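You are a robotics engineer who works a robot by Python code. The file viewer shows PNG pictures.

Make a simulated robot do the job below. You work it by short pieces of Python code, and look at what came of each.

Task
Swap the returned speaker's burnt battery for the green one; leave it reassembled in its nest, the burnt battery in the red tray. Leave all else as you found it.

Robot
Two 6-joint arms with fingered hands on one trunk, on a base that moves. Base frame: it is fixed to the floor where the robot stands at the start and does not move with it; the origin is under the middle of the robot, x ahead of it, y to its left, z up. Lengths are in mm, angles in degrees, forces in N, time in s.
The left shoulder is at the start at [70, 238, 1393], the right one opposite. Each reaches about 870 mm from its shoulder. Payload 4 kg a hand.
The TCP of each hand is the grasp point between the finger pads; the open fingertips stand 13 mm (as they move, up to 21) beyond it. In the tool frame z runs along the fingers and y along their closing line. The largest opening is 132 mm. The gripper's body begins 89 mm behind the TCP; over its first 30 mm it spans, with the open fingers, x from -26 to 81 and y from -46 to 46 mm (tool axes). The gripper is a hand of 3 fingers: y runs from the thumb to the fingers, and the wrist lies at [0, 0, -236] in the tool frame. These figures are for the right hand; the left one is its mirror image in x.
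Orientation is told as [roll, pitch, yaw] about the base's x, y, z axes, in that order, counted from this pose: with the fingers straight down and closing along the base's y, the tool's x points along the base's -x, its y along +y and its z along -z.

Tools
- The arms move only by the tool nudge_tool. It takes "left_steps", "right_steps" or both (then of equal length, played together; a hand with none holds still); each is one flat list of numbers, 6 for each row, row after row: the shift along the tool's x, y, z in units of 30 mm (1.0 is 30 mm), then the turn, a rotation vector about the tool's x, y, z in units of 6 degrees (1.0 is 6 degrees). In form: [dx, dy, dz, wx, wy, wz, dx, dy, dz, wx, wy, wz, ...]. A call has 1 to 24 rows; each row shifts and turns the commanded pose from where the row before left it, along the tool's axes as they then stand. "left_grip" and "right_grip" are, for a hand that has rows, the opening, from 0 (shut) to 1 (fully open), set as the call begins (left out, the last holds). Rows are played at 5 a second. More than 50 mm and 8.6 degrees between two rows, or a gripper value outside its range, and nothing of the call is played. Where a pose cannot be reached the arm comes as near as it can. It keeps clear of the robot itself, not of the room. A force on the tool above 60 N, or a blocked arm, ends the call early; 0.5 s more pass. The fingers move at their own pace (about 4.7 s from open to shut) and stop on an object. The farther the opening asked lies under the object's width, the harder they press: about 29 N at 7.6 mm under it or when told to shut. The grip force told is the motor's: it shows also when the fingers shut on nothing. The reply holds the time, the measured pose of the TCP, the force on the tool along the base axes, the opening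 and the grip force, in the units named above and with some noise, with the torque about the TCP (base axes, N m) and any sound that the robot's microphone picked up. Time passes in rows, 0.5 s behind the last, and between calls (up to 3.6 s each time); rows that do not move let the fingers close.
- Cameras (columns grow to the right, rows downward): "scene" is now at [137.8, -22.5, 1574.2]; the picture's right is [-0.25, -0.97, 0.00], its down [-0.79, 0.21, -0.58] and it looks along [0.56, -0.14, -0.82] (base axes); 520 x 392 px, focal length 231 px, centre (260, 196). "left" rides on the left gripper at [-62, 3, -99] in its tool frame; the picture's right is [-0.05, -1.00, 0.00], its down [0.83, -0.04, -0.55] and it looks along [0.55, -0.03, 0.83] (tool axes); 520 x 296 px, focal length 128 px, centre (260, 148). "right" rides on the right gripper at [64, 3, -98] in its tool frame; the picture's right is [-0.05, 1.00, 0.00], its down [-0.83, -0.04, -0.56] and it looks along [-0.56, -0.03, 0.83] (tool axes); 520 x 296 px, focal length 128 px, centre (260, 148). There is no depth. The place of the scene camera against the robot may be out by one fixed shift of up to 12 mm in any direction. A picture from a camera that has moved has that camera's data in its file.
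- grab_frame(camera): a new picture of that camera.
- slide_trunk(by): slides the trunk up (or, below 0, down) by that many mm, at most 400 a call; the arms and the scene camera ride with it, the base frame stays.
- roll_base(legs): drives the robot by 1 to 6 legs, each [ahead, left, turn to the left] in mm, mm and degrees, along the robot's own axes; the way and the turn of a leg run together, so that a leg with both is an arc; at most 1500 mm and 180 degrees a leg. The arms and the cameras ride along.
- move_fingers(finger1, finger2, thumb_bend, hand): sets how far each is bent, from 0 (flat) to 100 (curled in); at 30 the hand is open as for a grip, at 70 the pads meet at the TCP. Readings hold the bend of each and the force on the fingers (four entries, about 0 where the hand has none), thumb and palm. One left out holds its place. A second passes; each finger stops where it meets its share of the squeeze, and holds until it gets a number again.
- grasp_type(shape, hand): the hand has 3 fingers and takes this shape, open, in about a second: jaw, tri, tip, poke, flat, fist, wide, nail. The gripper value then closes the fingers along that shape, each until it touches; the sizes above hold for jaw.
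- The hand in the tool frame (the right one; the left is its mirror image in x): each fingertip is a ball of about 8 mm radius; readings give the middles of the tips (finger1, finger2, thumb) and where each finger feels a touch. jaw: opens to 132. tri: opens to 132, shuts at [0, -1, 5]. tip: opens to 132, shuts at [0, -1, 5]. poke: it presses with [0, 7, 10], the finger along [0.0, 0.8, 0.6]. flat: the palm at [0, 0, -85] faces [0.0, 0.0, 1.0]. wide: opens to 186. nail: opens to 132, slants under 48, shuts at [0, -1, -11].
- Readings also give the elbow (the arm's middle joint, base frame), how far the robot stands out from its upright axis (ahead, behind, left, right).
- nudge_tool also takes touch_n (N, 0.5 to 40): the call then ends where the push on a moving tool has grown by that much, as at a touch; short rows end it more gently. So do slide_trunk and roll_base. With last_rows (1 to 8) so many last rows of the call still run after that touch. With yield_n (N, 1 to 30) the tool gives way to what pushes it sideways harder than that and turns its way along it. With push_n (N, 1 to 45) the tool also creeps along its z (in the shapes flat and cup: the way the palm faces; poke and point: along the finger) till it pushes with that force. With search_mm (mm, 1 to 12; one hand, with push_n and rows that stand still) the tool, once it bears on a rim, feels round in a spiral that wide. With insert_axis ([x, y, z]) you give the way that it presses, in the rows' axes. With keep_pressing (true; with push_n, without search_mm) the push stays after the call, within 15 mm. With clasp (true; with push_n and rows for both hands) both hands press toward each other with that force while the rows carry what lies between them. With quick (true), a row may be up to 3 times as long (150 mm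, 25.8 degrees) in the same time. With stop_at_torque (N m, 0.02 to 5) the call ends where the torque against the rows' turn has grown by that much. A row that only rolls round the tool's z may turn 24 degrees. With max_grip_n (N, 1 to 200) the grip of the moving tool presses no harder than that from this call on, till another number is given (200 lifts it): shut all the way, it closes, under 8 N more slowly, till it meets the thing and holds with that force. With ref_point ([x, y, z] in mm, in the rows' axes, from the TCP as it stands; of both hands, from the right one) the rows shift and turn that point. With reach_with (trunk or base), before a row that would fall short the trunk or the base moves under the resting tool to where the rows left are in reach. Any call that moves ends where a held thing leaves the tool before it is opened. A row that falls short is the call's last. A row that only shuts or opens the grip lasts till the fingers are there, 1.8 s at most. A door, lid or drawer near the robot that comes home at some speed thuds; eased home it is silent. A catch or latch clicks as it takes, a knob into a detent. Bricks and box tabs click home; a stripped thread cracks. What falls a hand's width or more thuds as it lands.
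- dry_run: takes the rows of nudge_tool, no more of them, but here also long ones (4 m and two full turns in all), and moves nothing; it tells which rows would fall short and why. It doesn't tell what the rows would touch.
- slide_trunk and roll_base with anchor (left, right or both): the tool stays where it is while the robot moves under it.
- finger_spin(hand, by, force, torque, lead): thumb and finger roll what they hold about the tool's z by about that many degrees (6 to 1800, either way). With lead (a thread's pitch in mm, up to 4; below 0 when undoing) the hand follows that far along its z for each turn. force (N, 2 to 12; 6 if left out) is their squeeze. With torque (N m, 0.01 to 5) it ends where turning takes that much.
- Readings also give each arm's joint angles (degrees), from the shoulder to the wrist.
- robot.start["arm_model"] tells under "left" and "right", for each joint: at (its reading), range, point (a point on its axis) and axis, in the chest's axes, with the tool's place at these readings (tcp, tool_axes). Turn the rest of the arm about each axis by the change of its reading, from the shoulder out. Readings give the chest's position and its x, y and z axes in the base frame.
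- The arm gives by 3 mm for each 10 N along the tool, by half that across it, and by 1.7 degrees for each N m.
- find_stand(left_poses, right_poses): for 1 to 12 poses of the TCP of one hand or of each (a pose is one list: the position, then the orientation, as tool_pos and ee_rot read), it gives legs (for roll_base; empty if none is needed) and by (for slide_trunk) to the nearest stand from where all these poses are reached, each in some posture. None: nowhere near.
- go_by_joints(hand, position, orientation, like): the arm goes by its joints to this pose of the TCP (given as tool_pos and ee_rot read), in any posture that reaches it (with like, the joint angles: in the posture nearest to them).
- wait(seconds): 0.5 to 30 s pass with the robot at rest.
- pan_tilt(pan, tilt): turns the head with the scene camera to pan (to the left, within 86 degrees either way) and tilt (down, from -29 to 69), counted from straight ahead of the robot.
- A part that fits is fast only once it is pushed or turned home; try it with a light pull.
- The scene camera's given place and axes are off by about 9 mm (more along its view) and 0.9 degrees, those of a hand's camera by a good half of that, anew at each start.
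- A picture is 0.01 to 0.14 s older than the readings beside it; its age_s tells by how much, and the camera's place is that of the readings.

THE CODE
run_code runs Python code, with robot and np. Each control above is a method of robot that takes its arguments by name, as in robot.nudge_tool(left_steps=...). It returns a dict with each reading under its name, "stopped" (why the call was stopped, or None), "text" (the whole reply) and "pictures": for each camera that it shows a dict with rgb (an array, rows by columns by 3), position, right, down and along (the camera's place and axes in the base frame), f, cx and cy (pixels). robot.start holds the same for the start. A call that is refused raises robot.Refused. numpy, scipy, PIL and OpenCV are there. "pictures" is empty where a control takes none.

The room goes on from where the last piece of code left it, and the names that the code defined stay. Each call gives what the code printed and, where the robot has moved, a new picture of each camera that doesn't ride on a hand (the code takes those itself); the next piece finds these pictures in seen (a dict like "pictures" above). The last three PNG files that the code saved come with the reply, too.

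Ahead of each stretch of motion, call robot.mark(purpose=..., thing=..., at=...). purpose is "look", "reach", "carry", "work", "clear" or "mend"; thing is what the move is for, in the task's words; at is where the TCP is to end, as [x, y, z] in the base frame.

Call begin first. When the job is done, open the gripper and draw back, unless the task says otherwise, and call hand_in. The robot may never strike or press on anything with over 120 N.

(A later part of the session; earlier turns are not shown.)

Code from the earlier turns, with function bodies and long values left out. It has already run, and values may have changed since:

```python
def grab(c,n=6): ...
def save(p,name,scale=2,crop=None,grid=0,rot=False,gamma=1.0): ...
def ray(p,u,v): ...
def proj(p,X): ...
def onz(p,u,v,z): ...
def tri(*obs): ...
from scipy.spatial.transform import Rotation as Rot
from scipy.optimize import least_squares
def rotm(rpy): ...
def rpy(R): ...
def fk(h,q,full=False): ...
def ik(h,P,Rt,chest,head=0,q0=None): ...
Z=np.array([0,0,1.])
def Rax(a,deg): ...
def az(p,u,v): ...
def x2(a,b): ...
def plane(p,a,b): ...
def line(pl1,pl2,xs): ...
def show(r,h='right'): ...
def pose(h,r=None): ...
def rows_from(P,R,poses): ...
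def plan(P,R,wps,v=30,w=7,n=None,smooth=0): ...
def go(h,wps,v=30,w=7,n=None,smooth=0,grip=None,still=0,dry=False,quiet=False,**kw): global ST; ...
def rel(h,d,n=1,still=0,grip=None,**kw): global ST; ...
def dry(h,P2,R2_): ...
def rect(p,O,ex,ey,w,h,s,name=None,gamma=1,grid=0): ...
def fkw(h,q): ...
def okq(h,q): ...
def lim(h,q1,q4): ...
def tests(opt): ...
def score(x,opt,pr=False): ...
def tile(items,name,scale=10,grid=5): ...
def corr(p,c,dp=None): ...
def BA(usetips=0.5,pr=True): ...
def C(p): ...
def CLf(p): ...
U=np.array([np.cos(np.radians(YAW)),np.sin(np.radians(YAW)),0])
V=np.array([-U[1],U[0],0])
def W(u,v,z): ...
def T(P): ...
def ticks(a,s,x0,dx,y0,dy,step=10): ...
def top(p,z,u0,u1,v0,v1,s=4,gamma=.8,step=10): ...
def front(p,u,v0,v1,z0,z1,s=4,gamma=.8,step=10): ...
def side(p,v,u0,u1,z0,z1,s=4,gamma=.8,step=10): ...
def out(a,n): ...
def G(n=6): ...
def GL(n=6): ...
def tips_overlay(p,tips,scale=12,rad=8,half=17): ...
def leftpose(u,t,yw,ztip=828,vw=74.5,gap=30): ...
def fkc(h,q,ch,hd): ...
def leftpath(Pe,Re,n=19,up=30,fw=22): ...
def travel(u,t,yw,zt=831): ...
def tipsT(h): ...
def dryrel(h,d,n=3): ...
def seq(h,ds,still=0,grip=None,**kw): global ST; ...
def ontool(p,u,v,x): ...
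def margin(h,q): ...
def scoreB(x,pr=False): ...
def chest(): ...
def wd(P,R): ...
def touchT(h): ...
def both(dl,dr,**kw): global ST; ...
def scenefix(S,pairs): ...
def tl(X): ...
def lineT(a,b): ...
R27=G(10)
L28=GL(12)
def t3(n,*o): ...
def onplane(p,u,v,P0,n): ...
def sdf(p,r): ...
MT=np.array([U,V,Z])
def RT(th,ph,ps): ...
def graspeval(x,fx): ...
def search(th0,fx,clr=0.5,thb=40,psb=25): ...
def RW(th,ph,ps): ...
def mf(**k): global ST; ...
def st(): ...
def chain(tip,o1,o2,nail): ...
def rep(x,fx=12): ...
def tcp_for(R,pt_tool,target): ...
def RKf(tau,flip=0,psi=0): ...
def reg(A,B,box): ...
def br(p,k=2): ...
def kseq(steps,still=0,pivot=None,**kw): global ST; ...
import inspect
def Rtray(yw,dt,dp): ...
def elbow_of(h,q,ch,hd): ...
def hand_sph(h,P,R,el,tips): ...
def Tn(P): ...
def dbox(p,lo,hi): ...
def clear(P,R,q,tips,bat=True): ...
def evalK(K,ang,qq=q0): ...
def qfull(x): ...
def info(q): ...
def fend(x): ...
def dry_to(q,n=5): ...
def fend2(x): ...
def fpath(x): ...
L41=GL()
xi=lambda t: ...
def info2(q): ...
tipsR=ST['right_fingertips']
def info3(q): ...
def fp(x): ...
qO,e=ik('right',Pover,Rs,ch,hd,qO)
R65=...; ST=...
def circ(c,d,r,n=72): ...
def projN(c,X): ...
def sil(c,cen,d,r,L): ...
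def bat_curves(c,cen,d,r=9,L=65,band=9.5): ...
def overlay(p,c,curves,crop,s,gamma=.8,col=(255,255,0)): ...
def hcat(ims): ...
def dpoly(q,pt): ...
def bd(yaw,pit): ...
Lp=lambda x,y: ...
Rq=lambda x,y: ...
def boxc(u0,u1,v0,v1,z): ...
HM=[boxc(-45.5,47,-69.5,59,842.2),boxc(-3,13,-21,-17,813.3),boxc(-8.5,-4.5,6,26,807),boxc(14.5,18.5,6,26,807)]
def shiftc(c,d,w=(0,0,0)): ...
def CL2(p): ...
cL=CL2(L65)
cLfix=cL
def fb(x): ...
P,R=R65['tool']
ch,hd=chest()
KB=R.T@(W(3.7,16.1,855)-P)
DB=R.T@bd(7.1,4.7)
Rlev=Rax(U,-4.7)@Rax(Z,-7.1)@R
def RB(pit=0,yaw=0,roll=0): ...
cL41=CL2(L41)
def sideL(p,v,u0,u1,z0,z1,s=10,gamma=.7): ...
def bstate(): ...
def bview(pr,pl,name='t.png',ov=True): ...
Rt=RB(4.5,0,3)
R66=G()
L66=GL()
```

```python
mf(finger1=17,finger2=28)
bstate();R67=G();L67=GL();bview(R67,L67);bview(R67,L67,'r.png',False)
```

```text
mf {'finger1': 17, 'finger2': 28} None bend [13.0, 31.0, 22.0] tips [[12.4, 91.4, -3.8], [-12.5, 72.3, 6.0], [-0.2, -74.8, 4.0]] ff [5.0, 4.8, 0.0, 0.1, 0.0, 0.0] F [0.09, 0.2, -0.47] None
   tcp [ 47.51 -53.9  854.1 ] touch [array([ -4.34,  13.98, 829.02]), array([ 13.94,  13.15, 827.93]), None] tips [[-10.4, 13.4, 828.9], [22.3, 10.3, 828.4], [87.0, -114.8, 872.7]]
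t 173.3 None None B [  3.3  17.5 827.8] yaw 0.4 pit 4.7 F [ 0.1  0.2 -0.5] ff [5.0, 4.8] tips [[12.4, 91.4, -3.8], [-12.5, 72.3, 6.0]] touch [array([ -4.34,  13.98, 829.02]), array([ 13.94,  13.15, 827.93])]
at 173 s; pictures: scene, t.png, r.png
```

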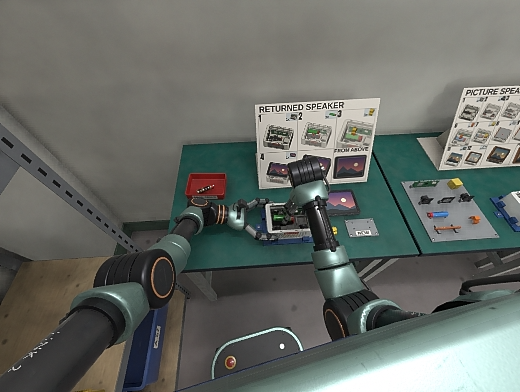

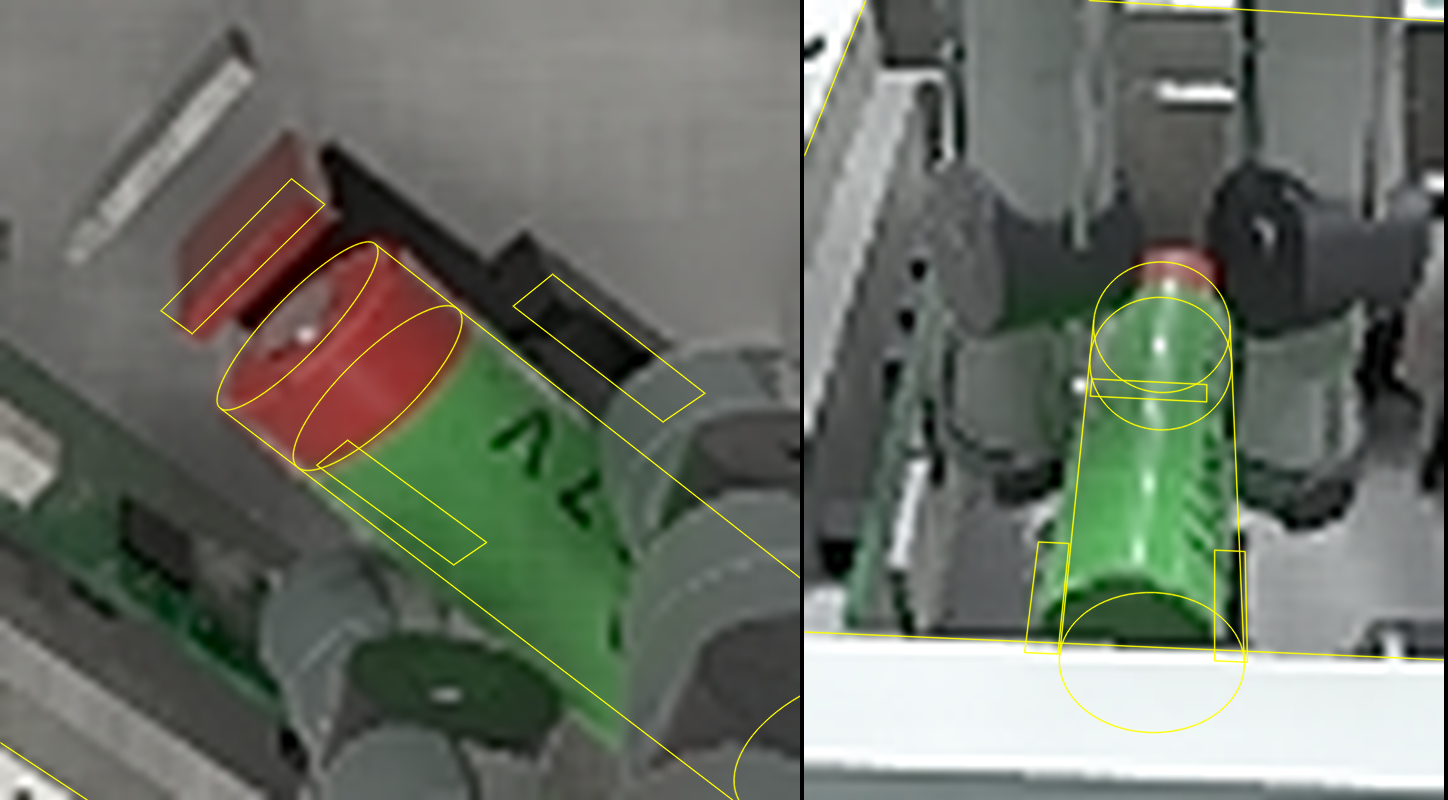

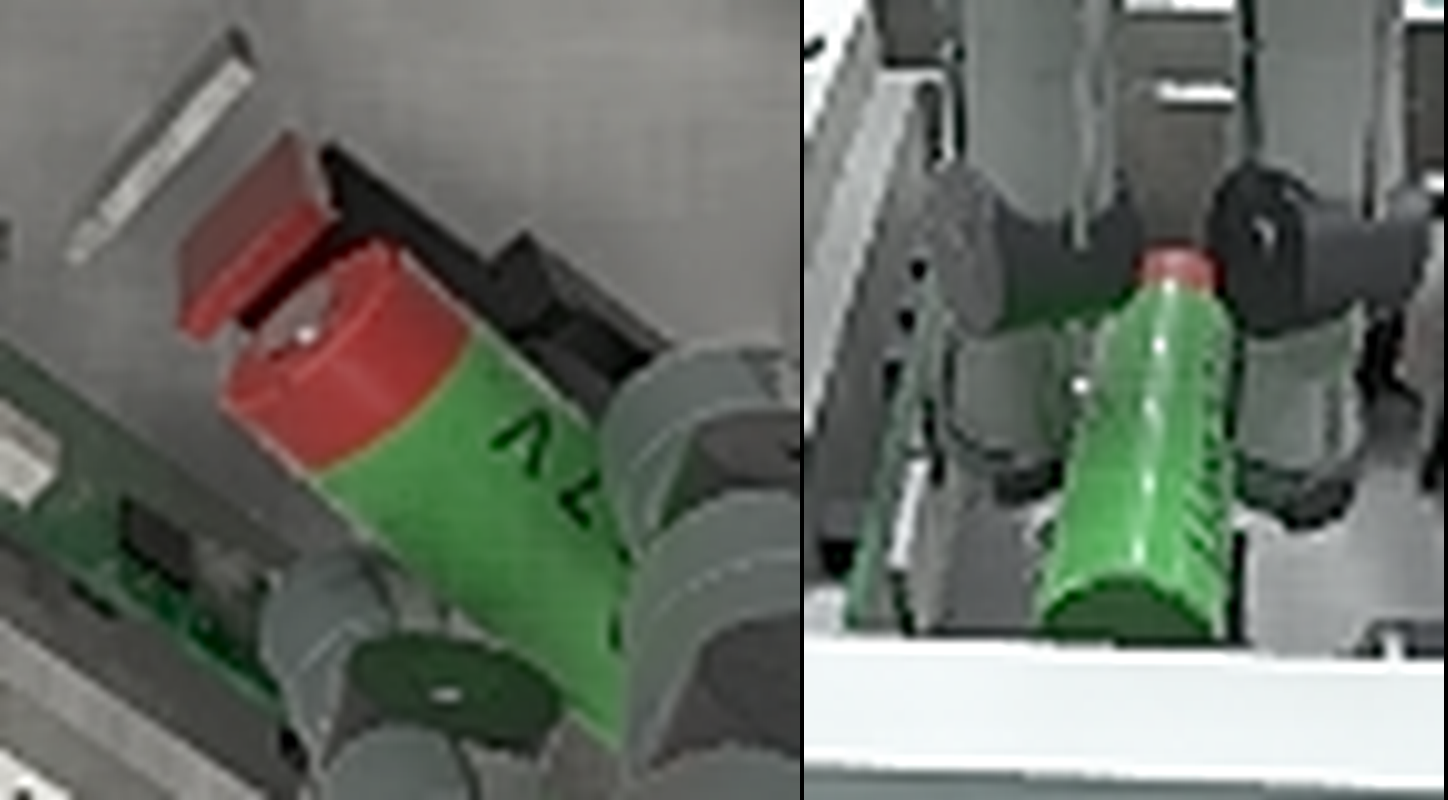

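```python
def fitbat(pr,rp,lp,x0,ro=(295,80),lo=(222,65),s=10,off=804):
    cr=C(pr);pts=[(cr,k,np.array(ro)+np.array(p)/s) for k,p in rp]+[(cLfix,k,np.array(lo)+(np.array(p)-[off,0])/s) for k,p in lp]
    def fb(x):
        r=[]
        for c,k,p in pts:
            cv=bat_curves(c,W(*x[:3]),bd(x[3],x[4]),band=9.2,r=8.85)
            r.append(min((dpoly(projN(c,cv[j]),p) for j in ('s0','s1')),key=abs) if k=='s' else dpoly(projN(c,cv[k]),p))
        return r
    s_=least_squares(fb,x0);x=s_.x;cen=W(*x[:3]);d=bd(*x[3:5]);print(x,s_.fun.round(1),'ends',T(cen-32.5*d),T(cen+32.5*d));return cen,d
cen,d=fitbat(R67,[('red',(388,242)),('red',(221,395)),('red',(338,345)),('band',(420,408)),('s',(474,320)),('s',(590,420)),('s',(320,478)),('s',(420,563)),('s',(570,700))],
 [('far',(1130,576)),('s',(1040,615)),('s',(1227,600)),('red',(1172,247)),('band',(1170,283)),('s',(1235,400)),('s',(1063,480))],[4,18,828,-2,2])
P,R=R67['tool'];KB=R.T@(cen-P);DB=R.T@d;bview(R67,L67)
c=C(R67);print([T(onz(c,295+x/10,80+y/10,813.3)) for x,y in ((335,215),(195,343))])
save(R27,'r.png',2.5)
```

```text
[  3.77  17.46 829.46  -2.54   4.56] [ 0.1 -0.2 -0.4  0.2 -0.4 -0.1  0.6  0.6 -0.1  0.1  0.   0.1  0.1  0.
 -0.1 -0.4] ends [  2.33 -14.9  826.88] [  5.2   49.83 832.05]
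[array([ -2.82, -15.5 , 813.3 ]), array([ 13.57, -16.  , 813.3 ])]
at 173 s; pictures: t.png, r.png
```

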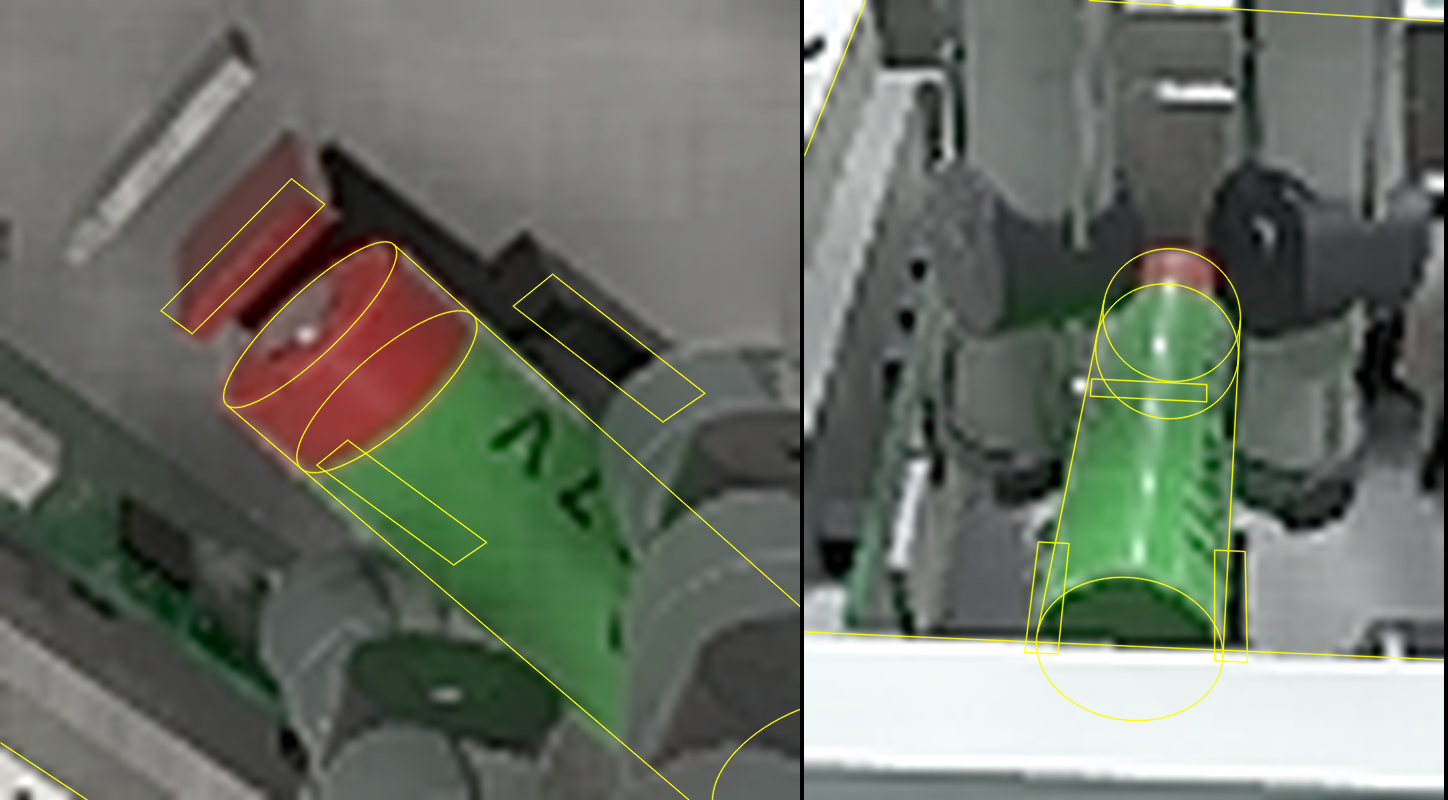

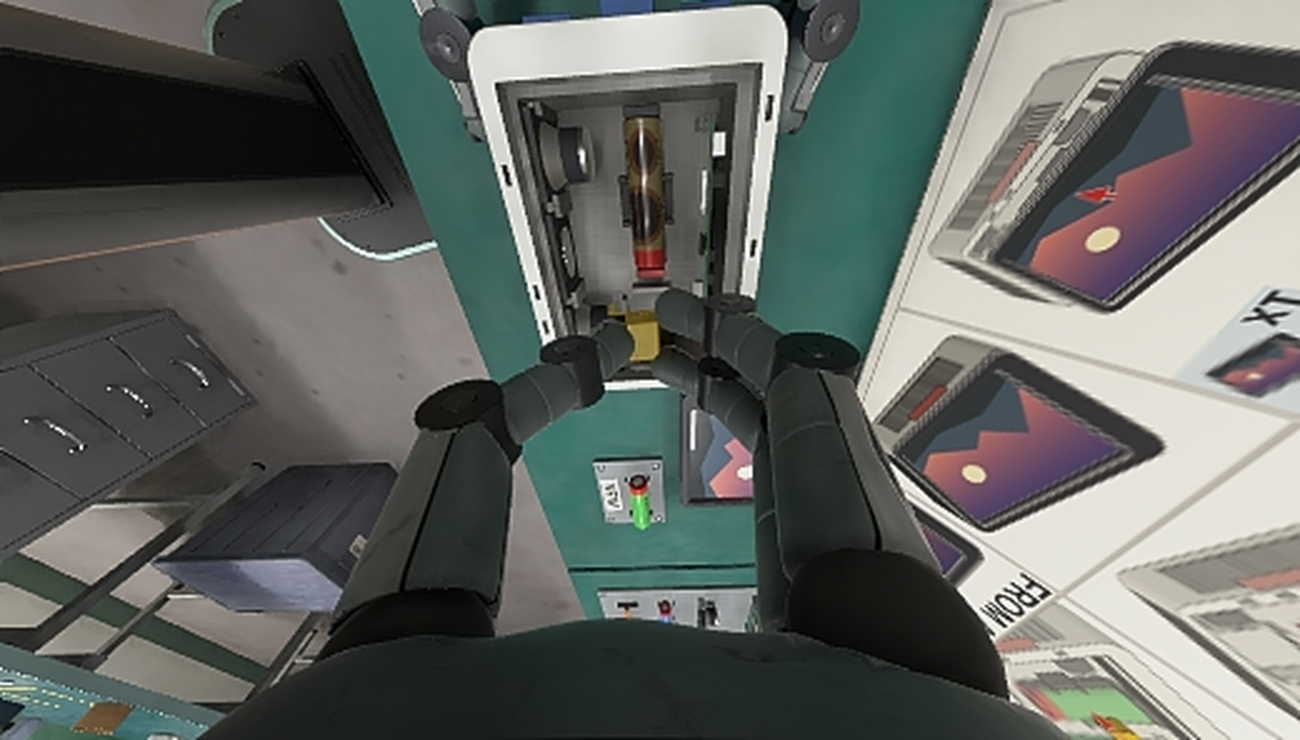

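```python
def bseq(steps,still=0,**kw):
    global ST
    P,R=pose('right');ps=[];p,r=P,R
    for d,w in steps:
        c=p+r@KB+d[0]*U+d[1]*V+d[2]*Z;r=Rot.from_rotvec(np.radians(w[0]*U+w[1]*V+w[2]*Z)).as_matrix()@r;p=c-r@KB;ps.append((p,r))
    ST=robot.nudge_tool(right_steps=rows_from(P,R,ps)+[0.]*6*still,**kw);return bstate()
bseq([((.6,0,-3),(0,0,1.25))]*2+[((0,-.3,-2),(0,0,0))],still=2,touch_n=2)
R68=G();L68=GL();bview(R68,L68);bview(R68,L68,'r.png',False)
```

```text
t 174.8 None None B [  3.9  18.2 821.2] yaw -0.4 pit 4.5 F [ 0.1 -0.2 -0.4] ff [7.3, 7.4] tips [[11.6, 90.6, -4.9], [-12.0, 71.8, 3.7]] touch [array([ -4.23,  15.3 , 821.58]), array([ 13.47,  15.18, 819.98])]
at 175 s; pictures: scene, t.png, r.png
```

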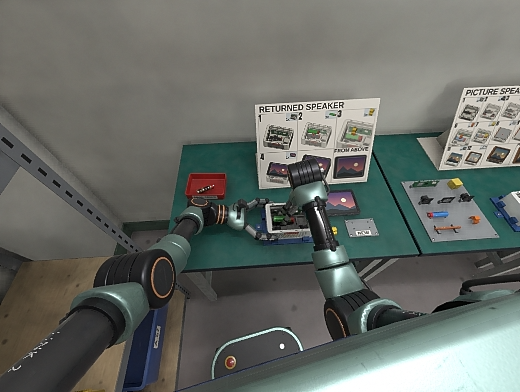

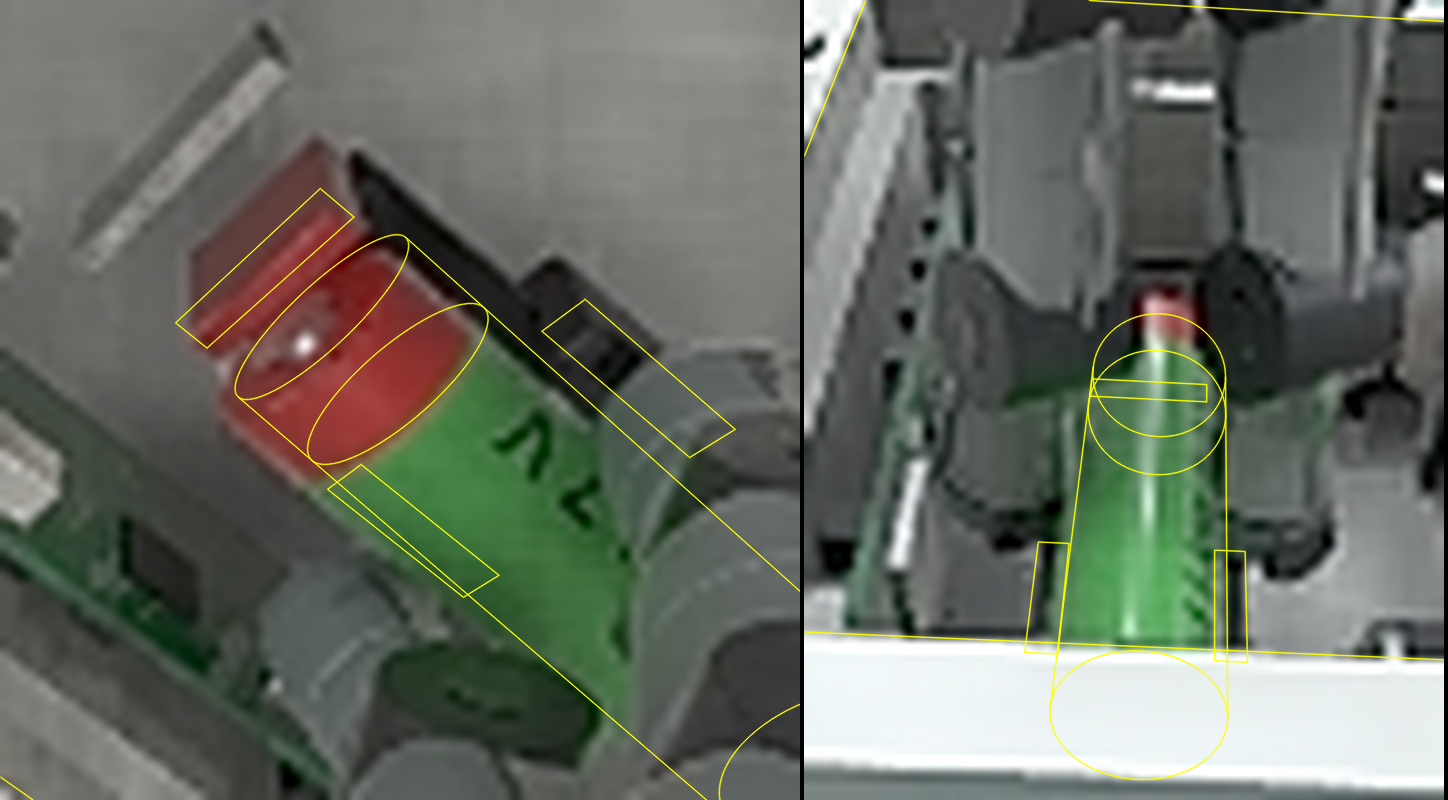

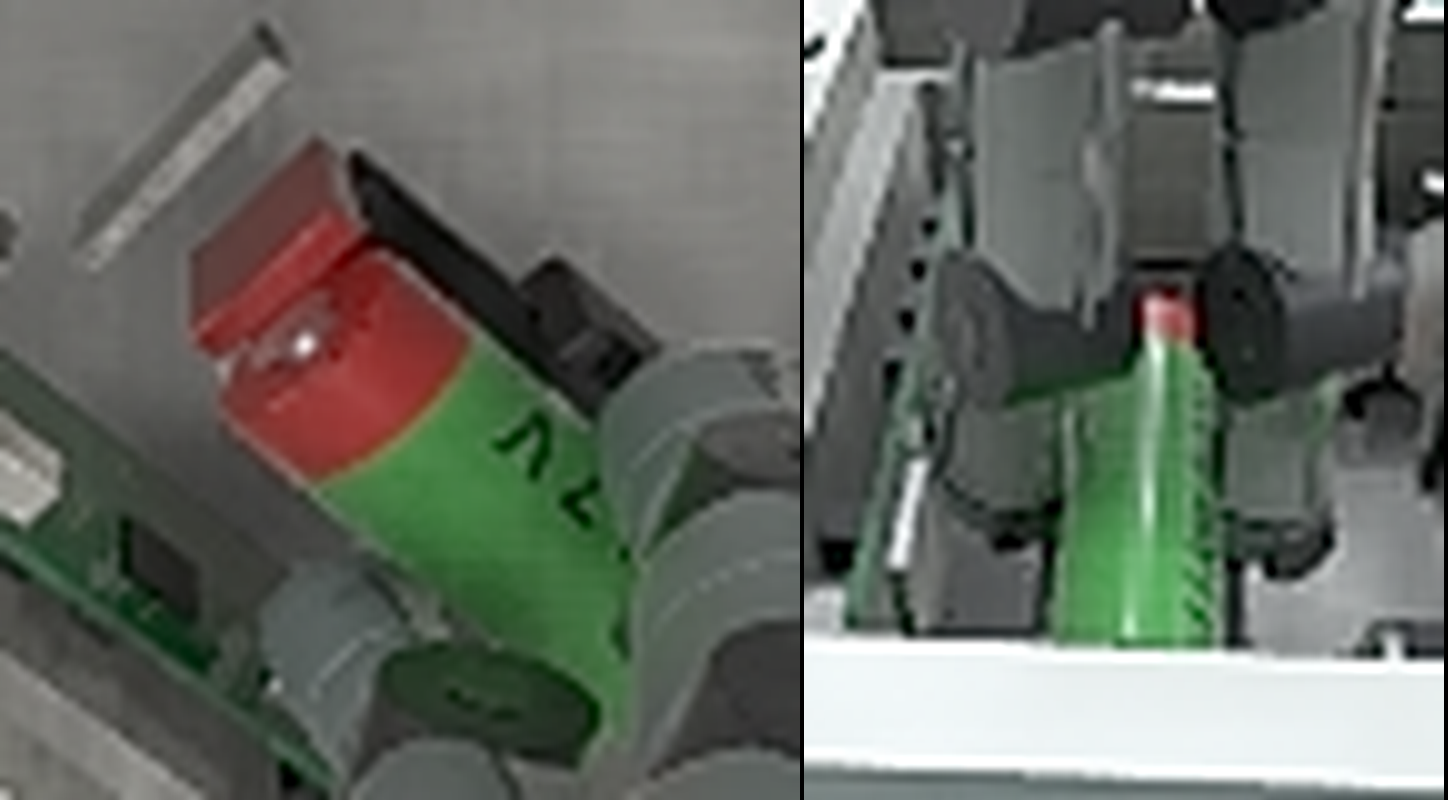

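```python
cen,d=fitbat(R68,[('red',(380,250)),('red',(219,402)),('band',(415,421)),('s',(472,329)),('s',(580,420)),('s',(312,488)),('s',(420,580))],
 [('s',(1055,630)),('s',(1222,630)),('red',(1168,293)),('band',(1165,341)),('s',(1222,500)),('s',(1062,540))],[4,18,822,0,2])
c=C(R68);print([T(onz(c,295+x/10,80+y/10,813.3)) for x,y in ((362,228),(213,356))])
KBo,DBo=KB,DB
P,R=R68['tool'];KB=R.T@(cen-P);DB=R.T@d;bview(R68,L68)
tile([(R67,(312,98,362,145),14),(R68,(312,98,362,145),14)],'r.png')
```

```text
[  4.79  17.57 822.2    0.63   2.47] [-0.1  0.1  0.1 -0.1 -0.2  0.2 -0.3  0.1 -0.   0.4 -0.5  0.3 -0. ] ends [  5.15 -14.9  820.79] [  4.43  50.04 823.6 ]
[array([ -2.76, -15.66, 813.3 ]), array([ 13.22, -15.91, 813.3 ])]
at 175 s; pictures: t.png, r.png
```

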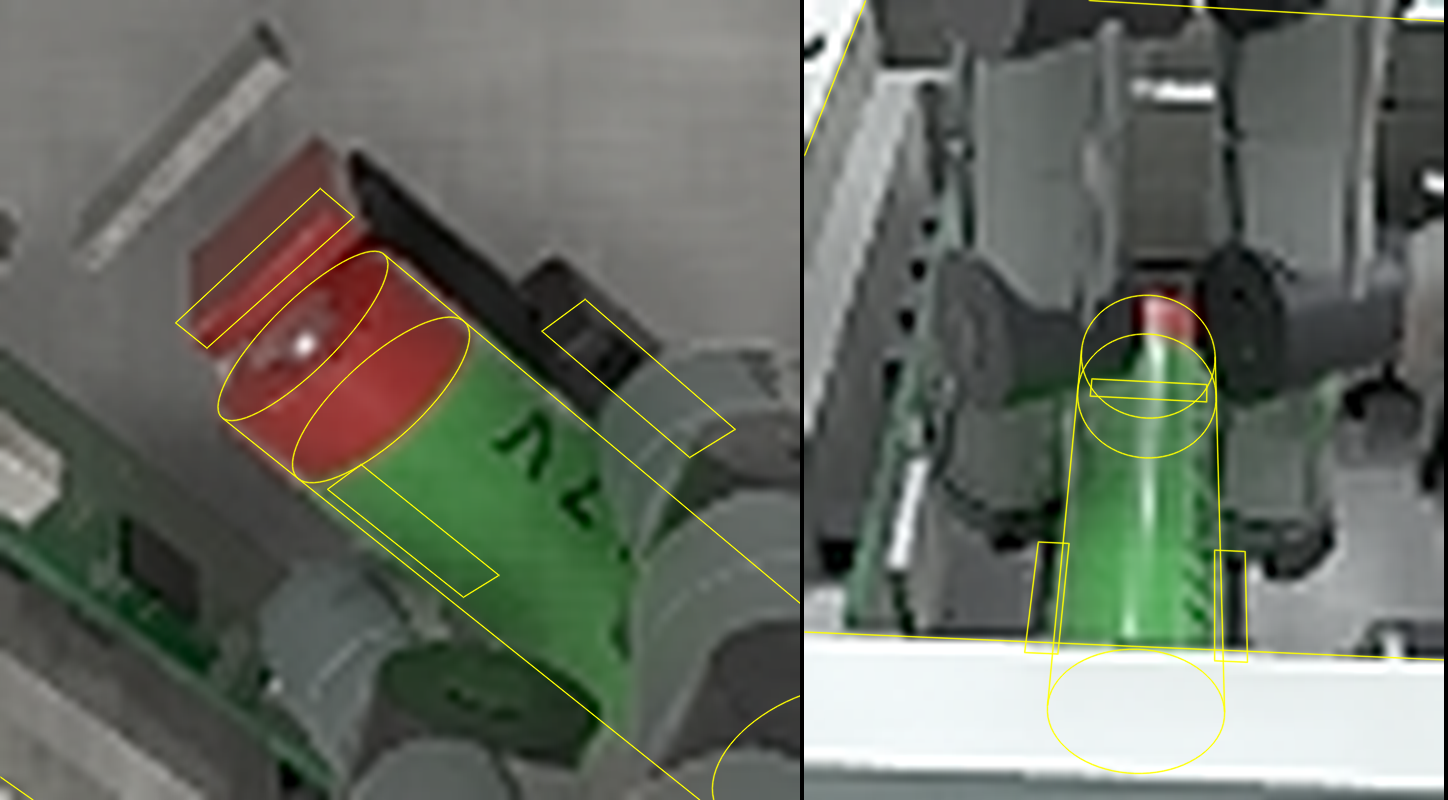

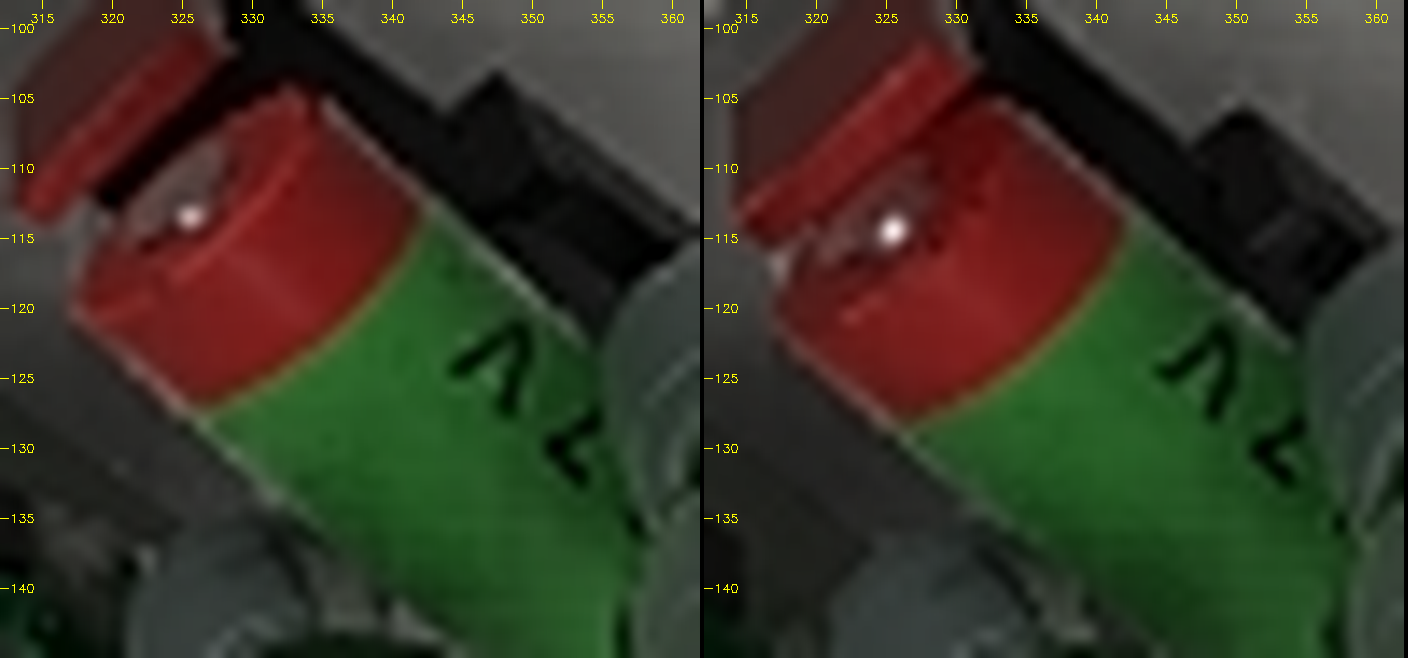

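```python
bseq([((0,-.5,-1.5),(-.5,0,0))]+[((0,0,-1.5),(-.5,0,0))]*3+[((0,0,-1.5),(0,0,0))]*3,still=2,touch_n=2)
print(ST['right_torque'],ST['left_mean force'])
R69=G();L69=GL();bview(R69,L69);bview(R69,L69,'r.png',False)
```

```text
t 176.6 stopped in row 7 (right hand): the force on the tool changed by as much as was asked; the commanded pose now lies on the row's line, as far along as the tool got None B [  5.8  17.4 816.5] yaw 0.6 pit 0.6 F [-0.6  2.7  2.5] ff [4.1, 6.6] tips [[11.6, 90.6, -4.9], [-12.3, 71.8, 6.0]] touch [array([ -2.38,  13.23, 814.88]), array([ 16.85,  11.51, 810.44])]
Traceback (most recent call last):
  File "code130", line 2, in <module>
    print(ST['right_torque'],ST['left_mean force'])
                             ~~^^^^^^^^^^^^^^^^^^^
KeyError: 'left_mean force'
at 177 s; pictures: scene
```

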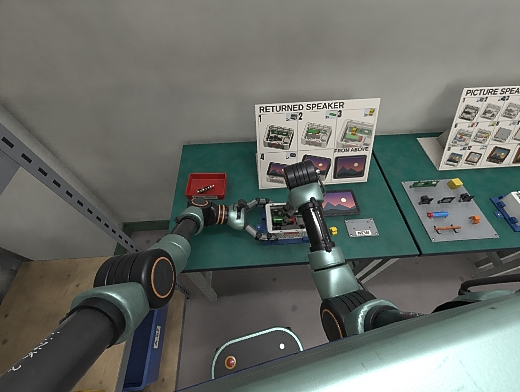

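```python
print(ST['right_torque'],ST['right_joint angles'])
R69=G();L69=GL();bview(R69,L69);bview(R69,L69,'r.png',False)
```

```text
[0.24, 0.07, -0.09] [8.1, -7.1, 0.0, 97.6, -21.4, -91.4, -118.2]
at 177 s; pictures: t.png, r.png
```

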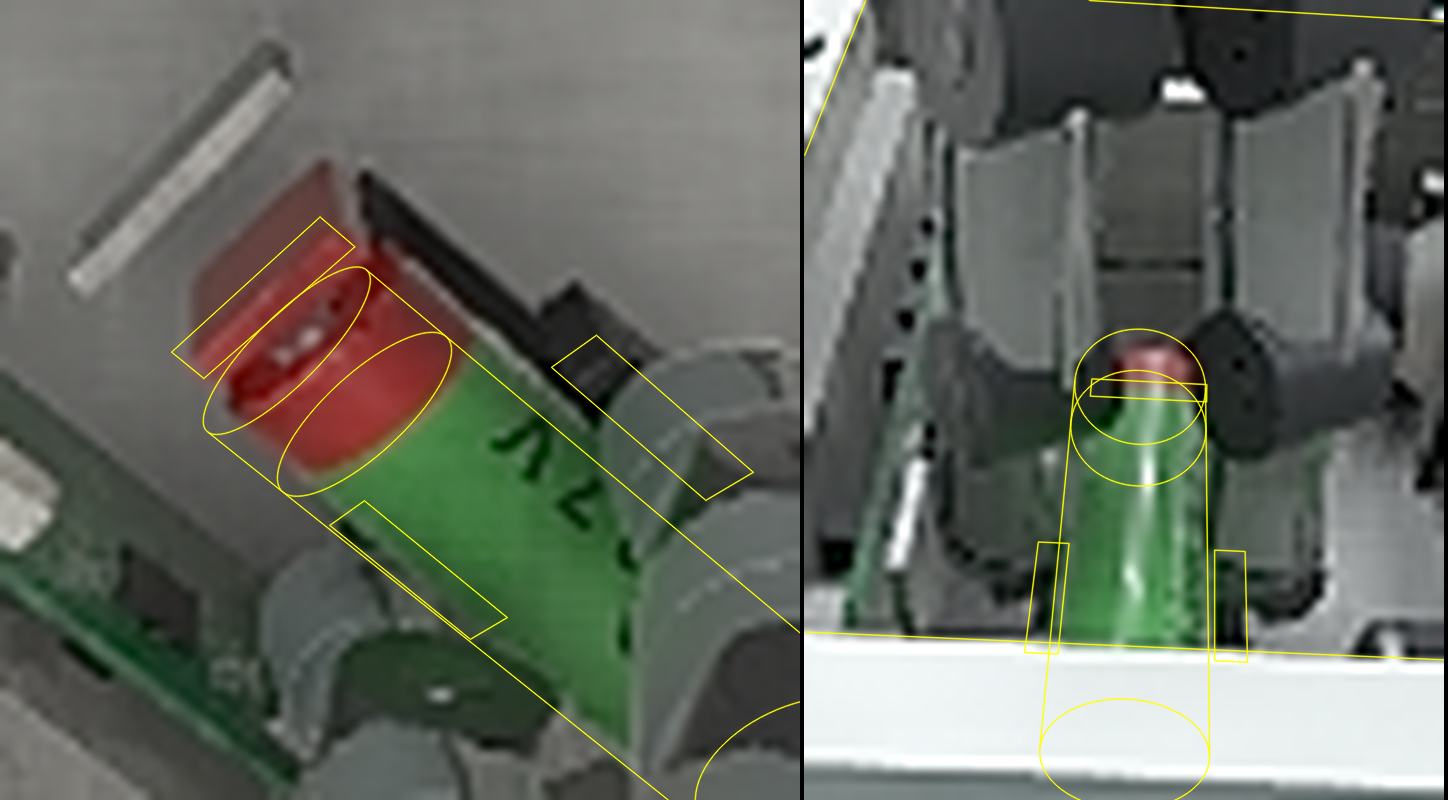

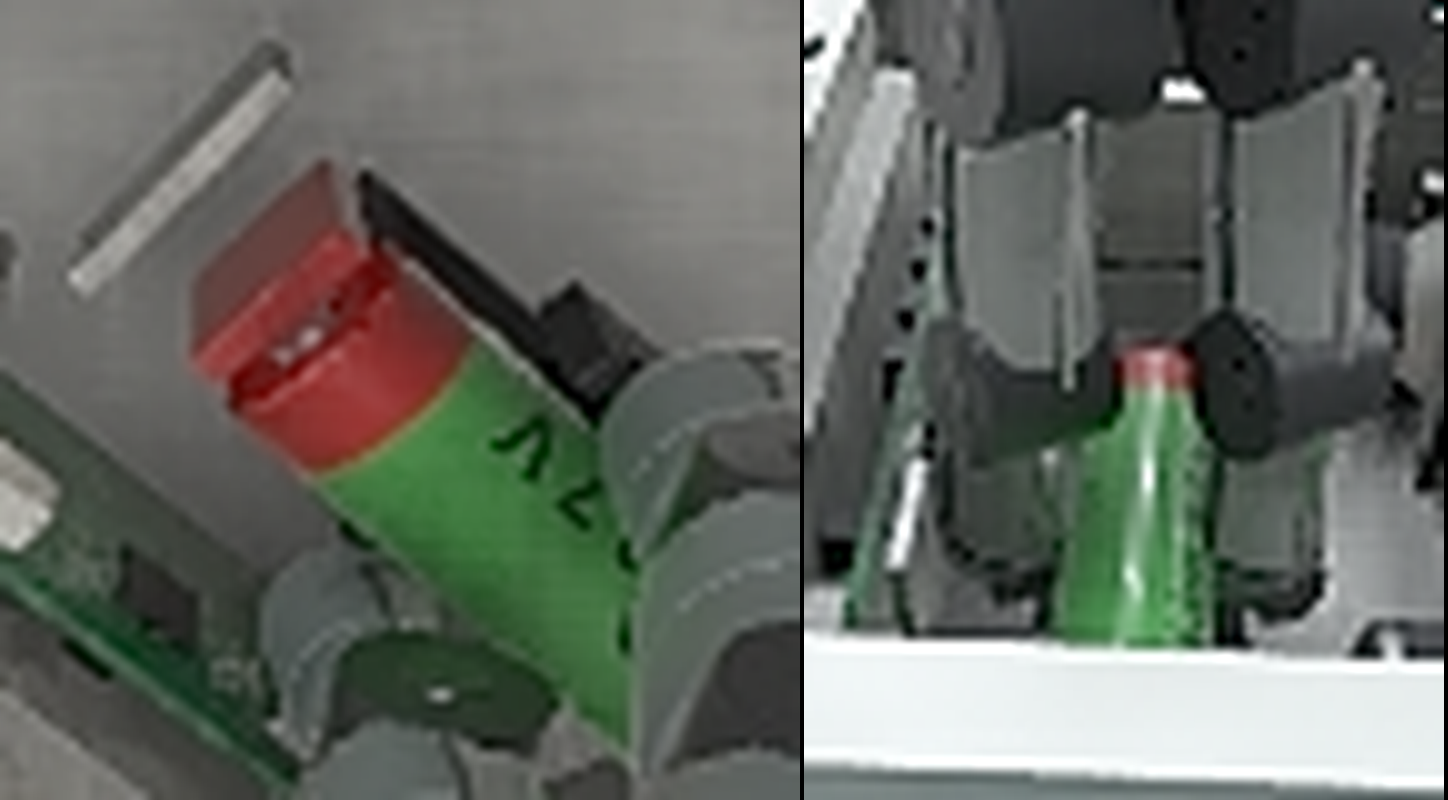

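```python
cen,d=fitbat(R69,[('red',(388,258)),('red',(228,400)),('red',(335,352)),('band',(415,418)),('s',(476,337)),('s',(580,428)),('s',(312,478)),('s',(420,578)),('s',(590,718))],
 [('s',(1050,630)),('s',(1216,630)),('red',(1155,346)),('band',(1155,386)),('s',(1213,500)),('s',(1068,520))],[4,18,816,0,4])
c=C(R69);print([T(onz(c,295+x/10,80+y/10,813.3)) for x,y in ((370,255),(220,387))])
S69=grab('scene',8);save(S69,'s.png',16,crop=(260,195,320,245),gamma=.7)
```

```text
[  4.93  18.4  815.05  -0.28   2.02] [ 0.2  0.6 -0.   0.3 -0.4 -0.3  0.8  0.1  0.4 -0.7  0.2  0.2  0.2 -0.1
 -0.2] ends [  4.77 -14.08 813.9 ] [  5.09  50.88 816.2 ]
[array([ -3.25, -15.49, 813.3 ]), array([ 12.69, -15.26, 813.3 ])]
at 177 s; pictures: s.png
```

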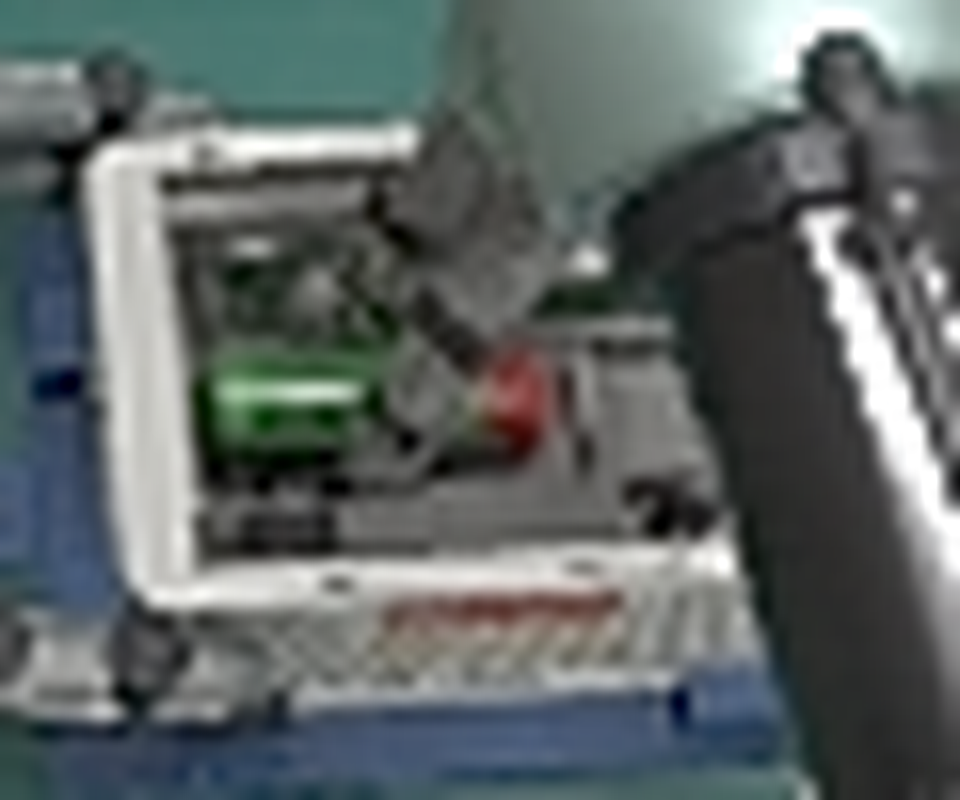

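```python
robot.mark(purpose='clear',thing='green battery',at=[float(x) for x in pose('right')[0]+Z*14])
mf(finger1=6,finger2=32)
R70=G();L70=GL();bview(R70,L70,'r.png',False);tile([(L70,(235,90,280,135),14),(L28,(235,90,280,135),14)],'t.png')
```

```text
mf {'finger1': 6, 'finger2': 32} None bend [7.0, 27.0, 20.0] tips [[12.2, 98.2, -8.5], [-12.0, 76.8, -0.2], [-0.2, -74.8, 4.0]] ff [0.1, 0.8, 0.0, 0.0, 0.1, 0.0] F [0.81, 0.23, 0.64] None
   tcp [ 51.75 -53.1  841.9 ] touch [None, array([ 12.52,  15.32, 811.75]), None] tips [[-13.4, 17.4, 816.3], [19.7, 13.6, 818.1], [93.5, -111.7, 862.8]]
at 178 s; pictures: scene, r.png, t.png
```

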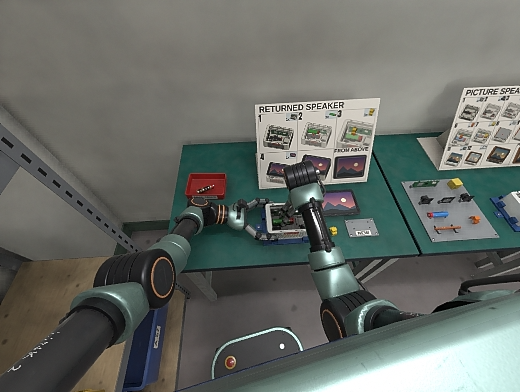

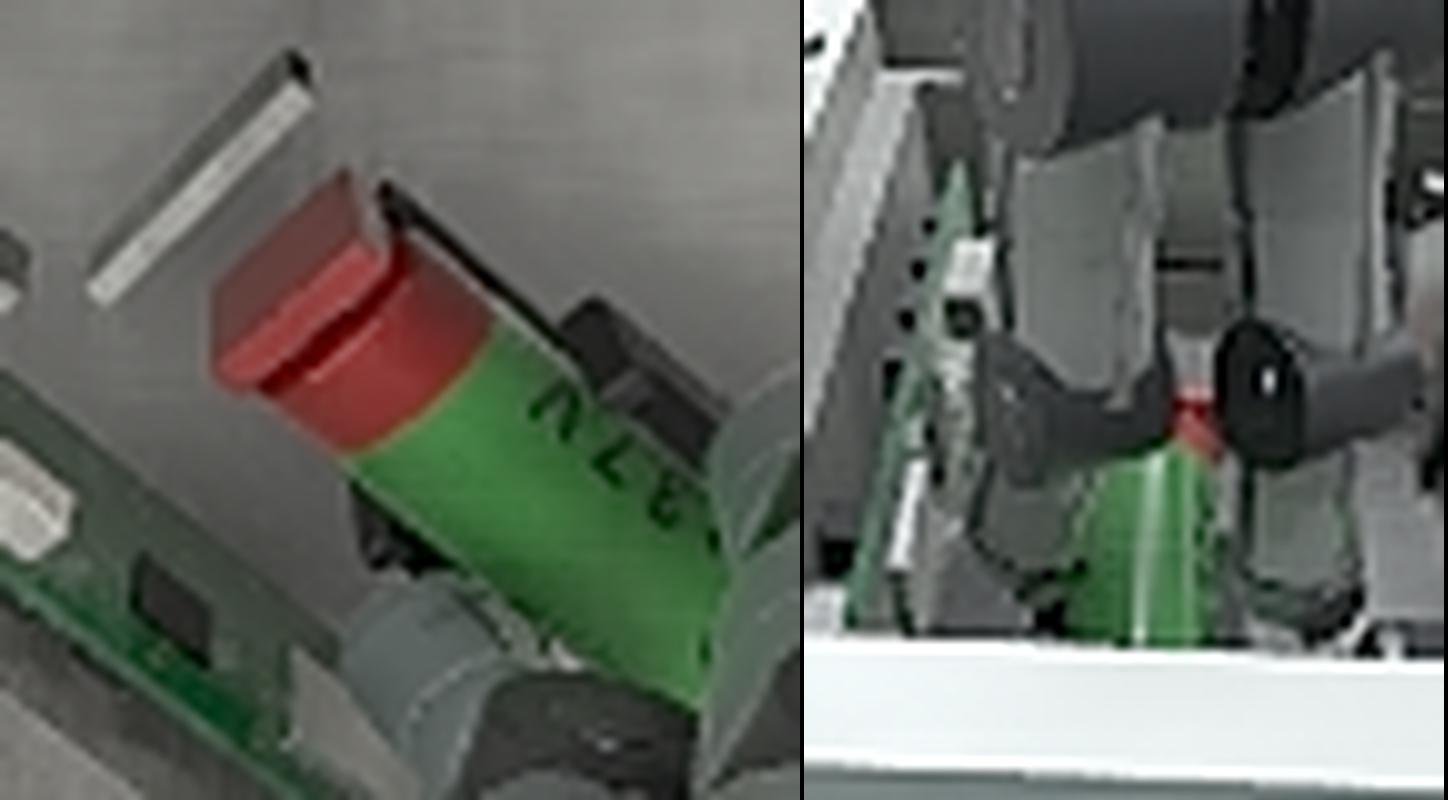

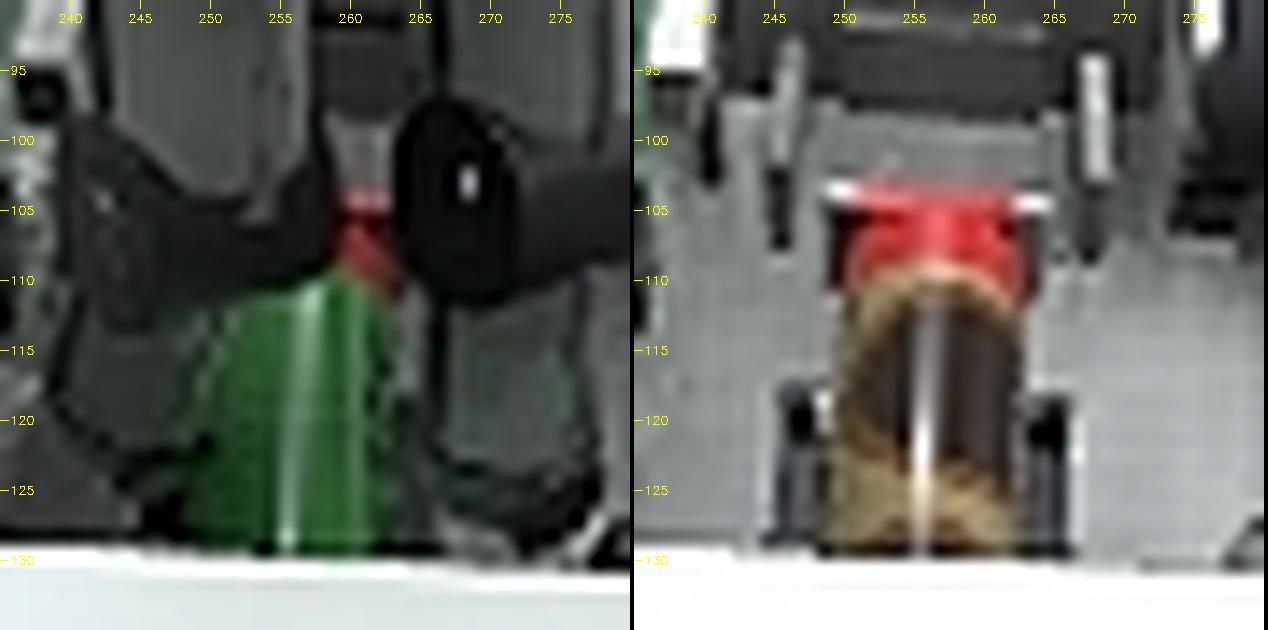

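```python
P,R=pose('right')
robot.mark(purpose='work',thing='green battery',at=[float(x) for x in P-U*14+Z*5])
bseq([((0,0,5),(0,0,0)),((-2,-.5,5),(0,0,0)),((-6,-.5,2),(0,0,0)),((-6,0,0),(0,0,0))])
mf(finger1=20,finger2=30)
R71=G();L71=GL();bview(R71,L71,'r.png',False);out(hcat([side(cLfix|{'rgb':L71['rgb']},13,-45,35,800,870,s=10,gamma=.6,step=5)]),'t.png')
```

```text
t 179.2 None None B [ -9.3  16.4 827.9] yaw 0.8 pit 0.4 F [0.  0.  0.1] ff [0.0, 0.0] tips [[12.2, 98.2, -8.5], [-12.5, 77.9, -3.5]] touch []
mf {'finger1': 20, 'finger2': 30} None bend [20.0, 31.0, 30.0] tips [[12.2, 83.9, -0.4], [-11.6, 71.6, 4.8], [-0.2, -74.8, 4.0]] ff [0.1, 0.1, 0.1, 0.0, 0.0, 0.1] F [0.11, -0.02, -0.16] None
   tcp [ 36.49 -51.75 854.  ] touch [] tips [[-18.7, 6.0, 825.4], [8.3, 9.6, 827.0], [78.2, -110.3, 875.0]]
at 180 s; pictures: scene, r.png, t.png
```

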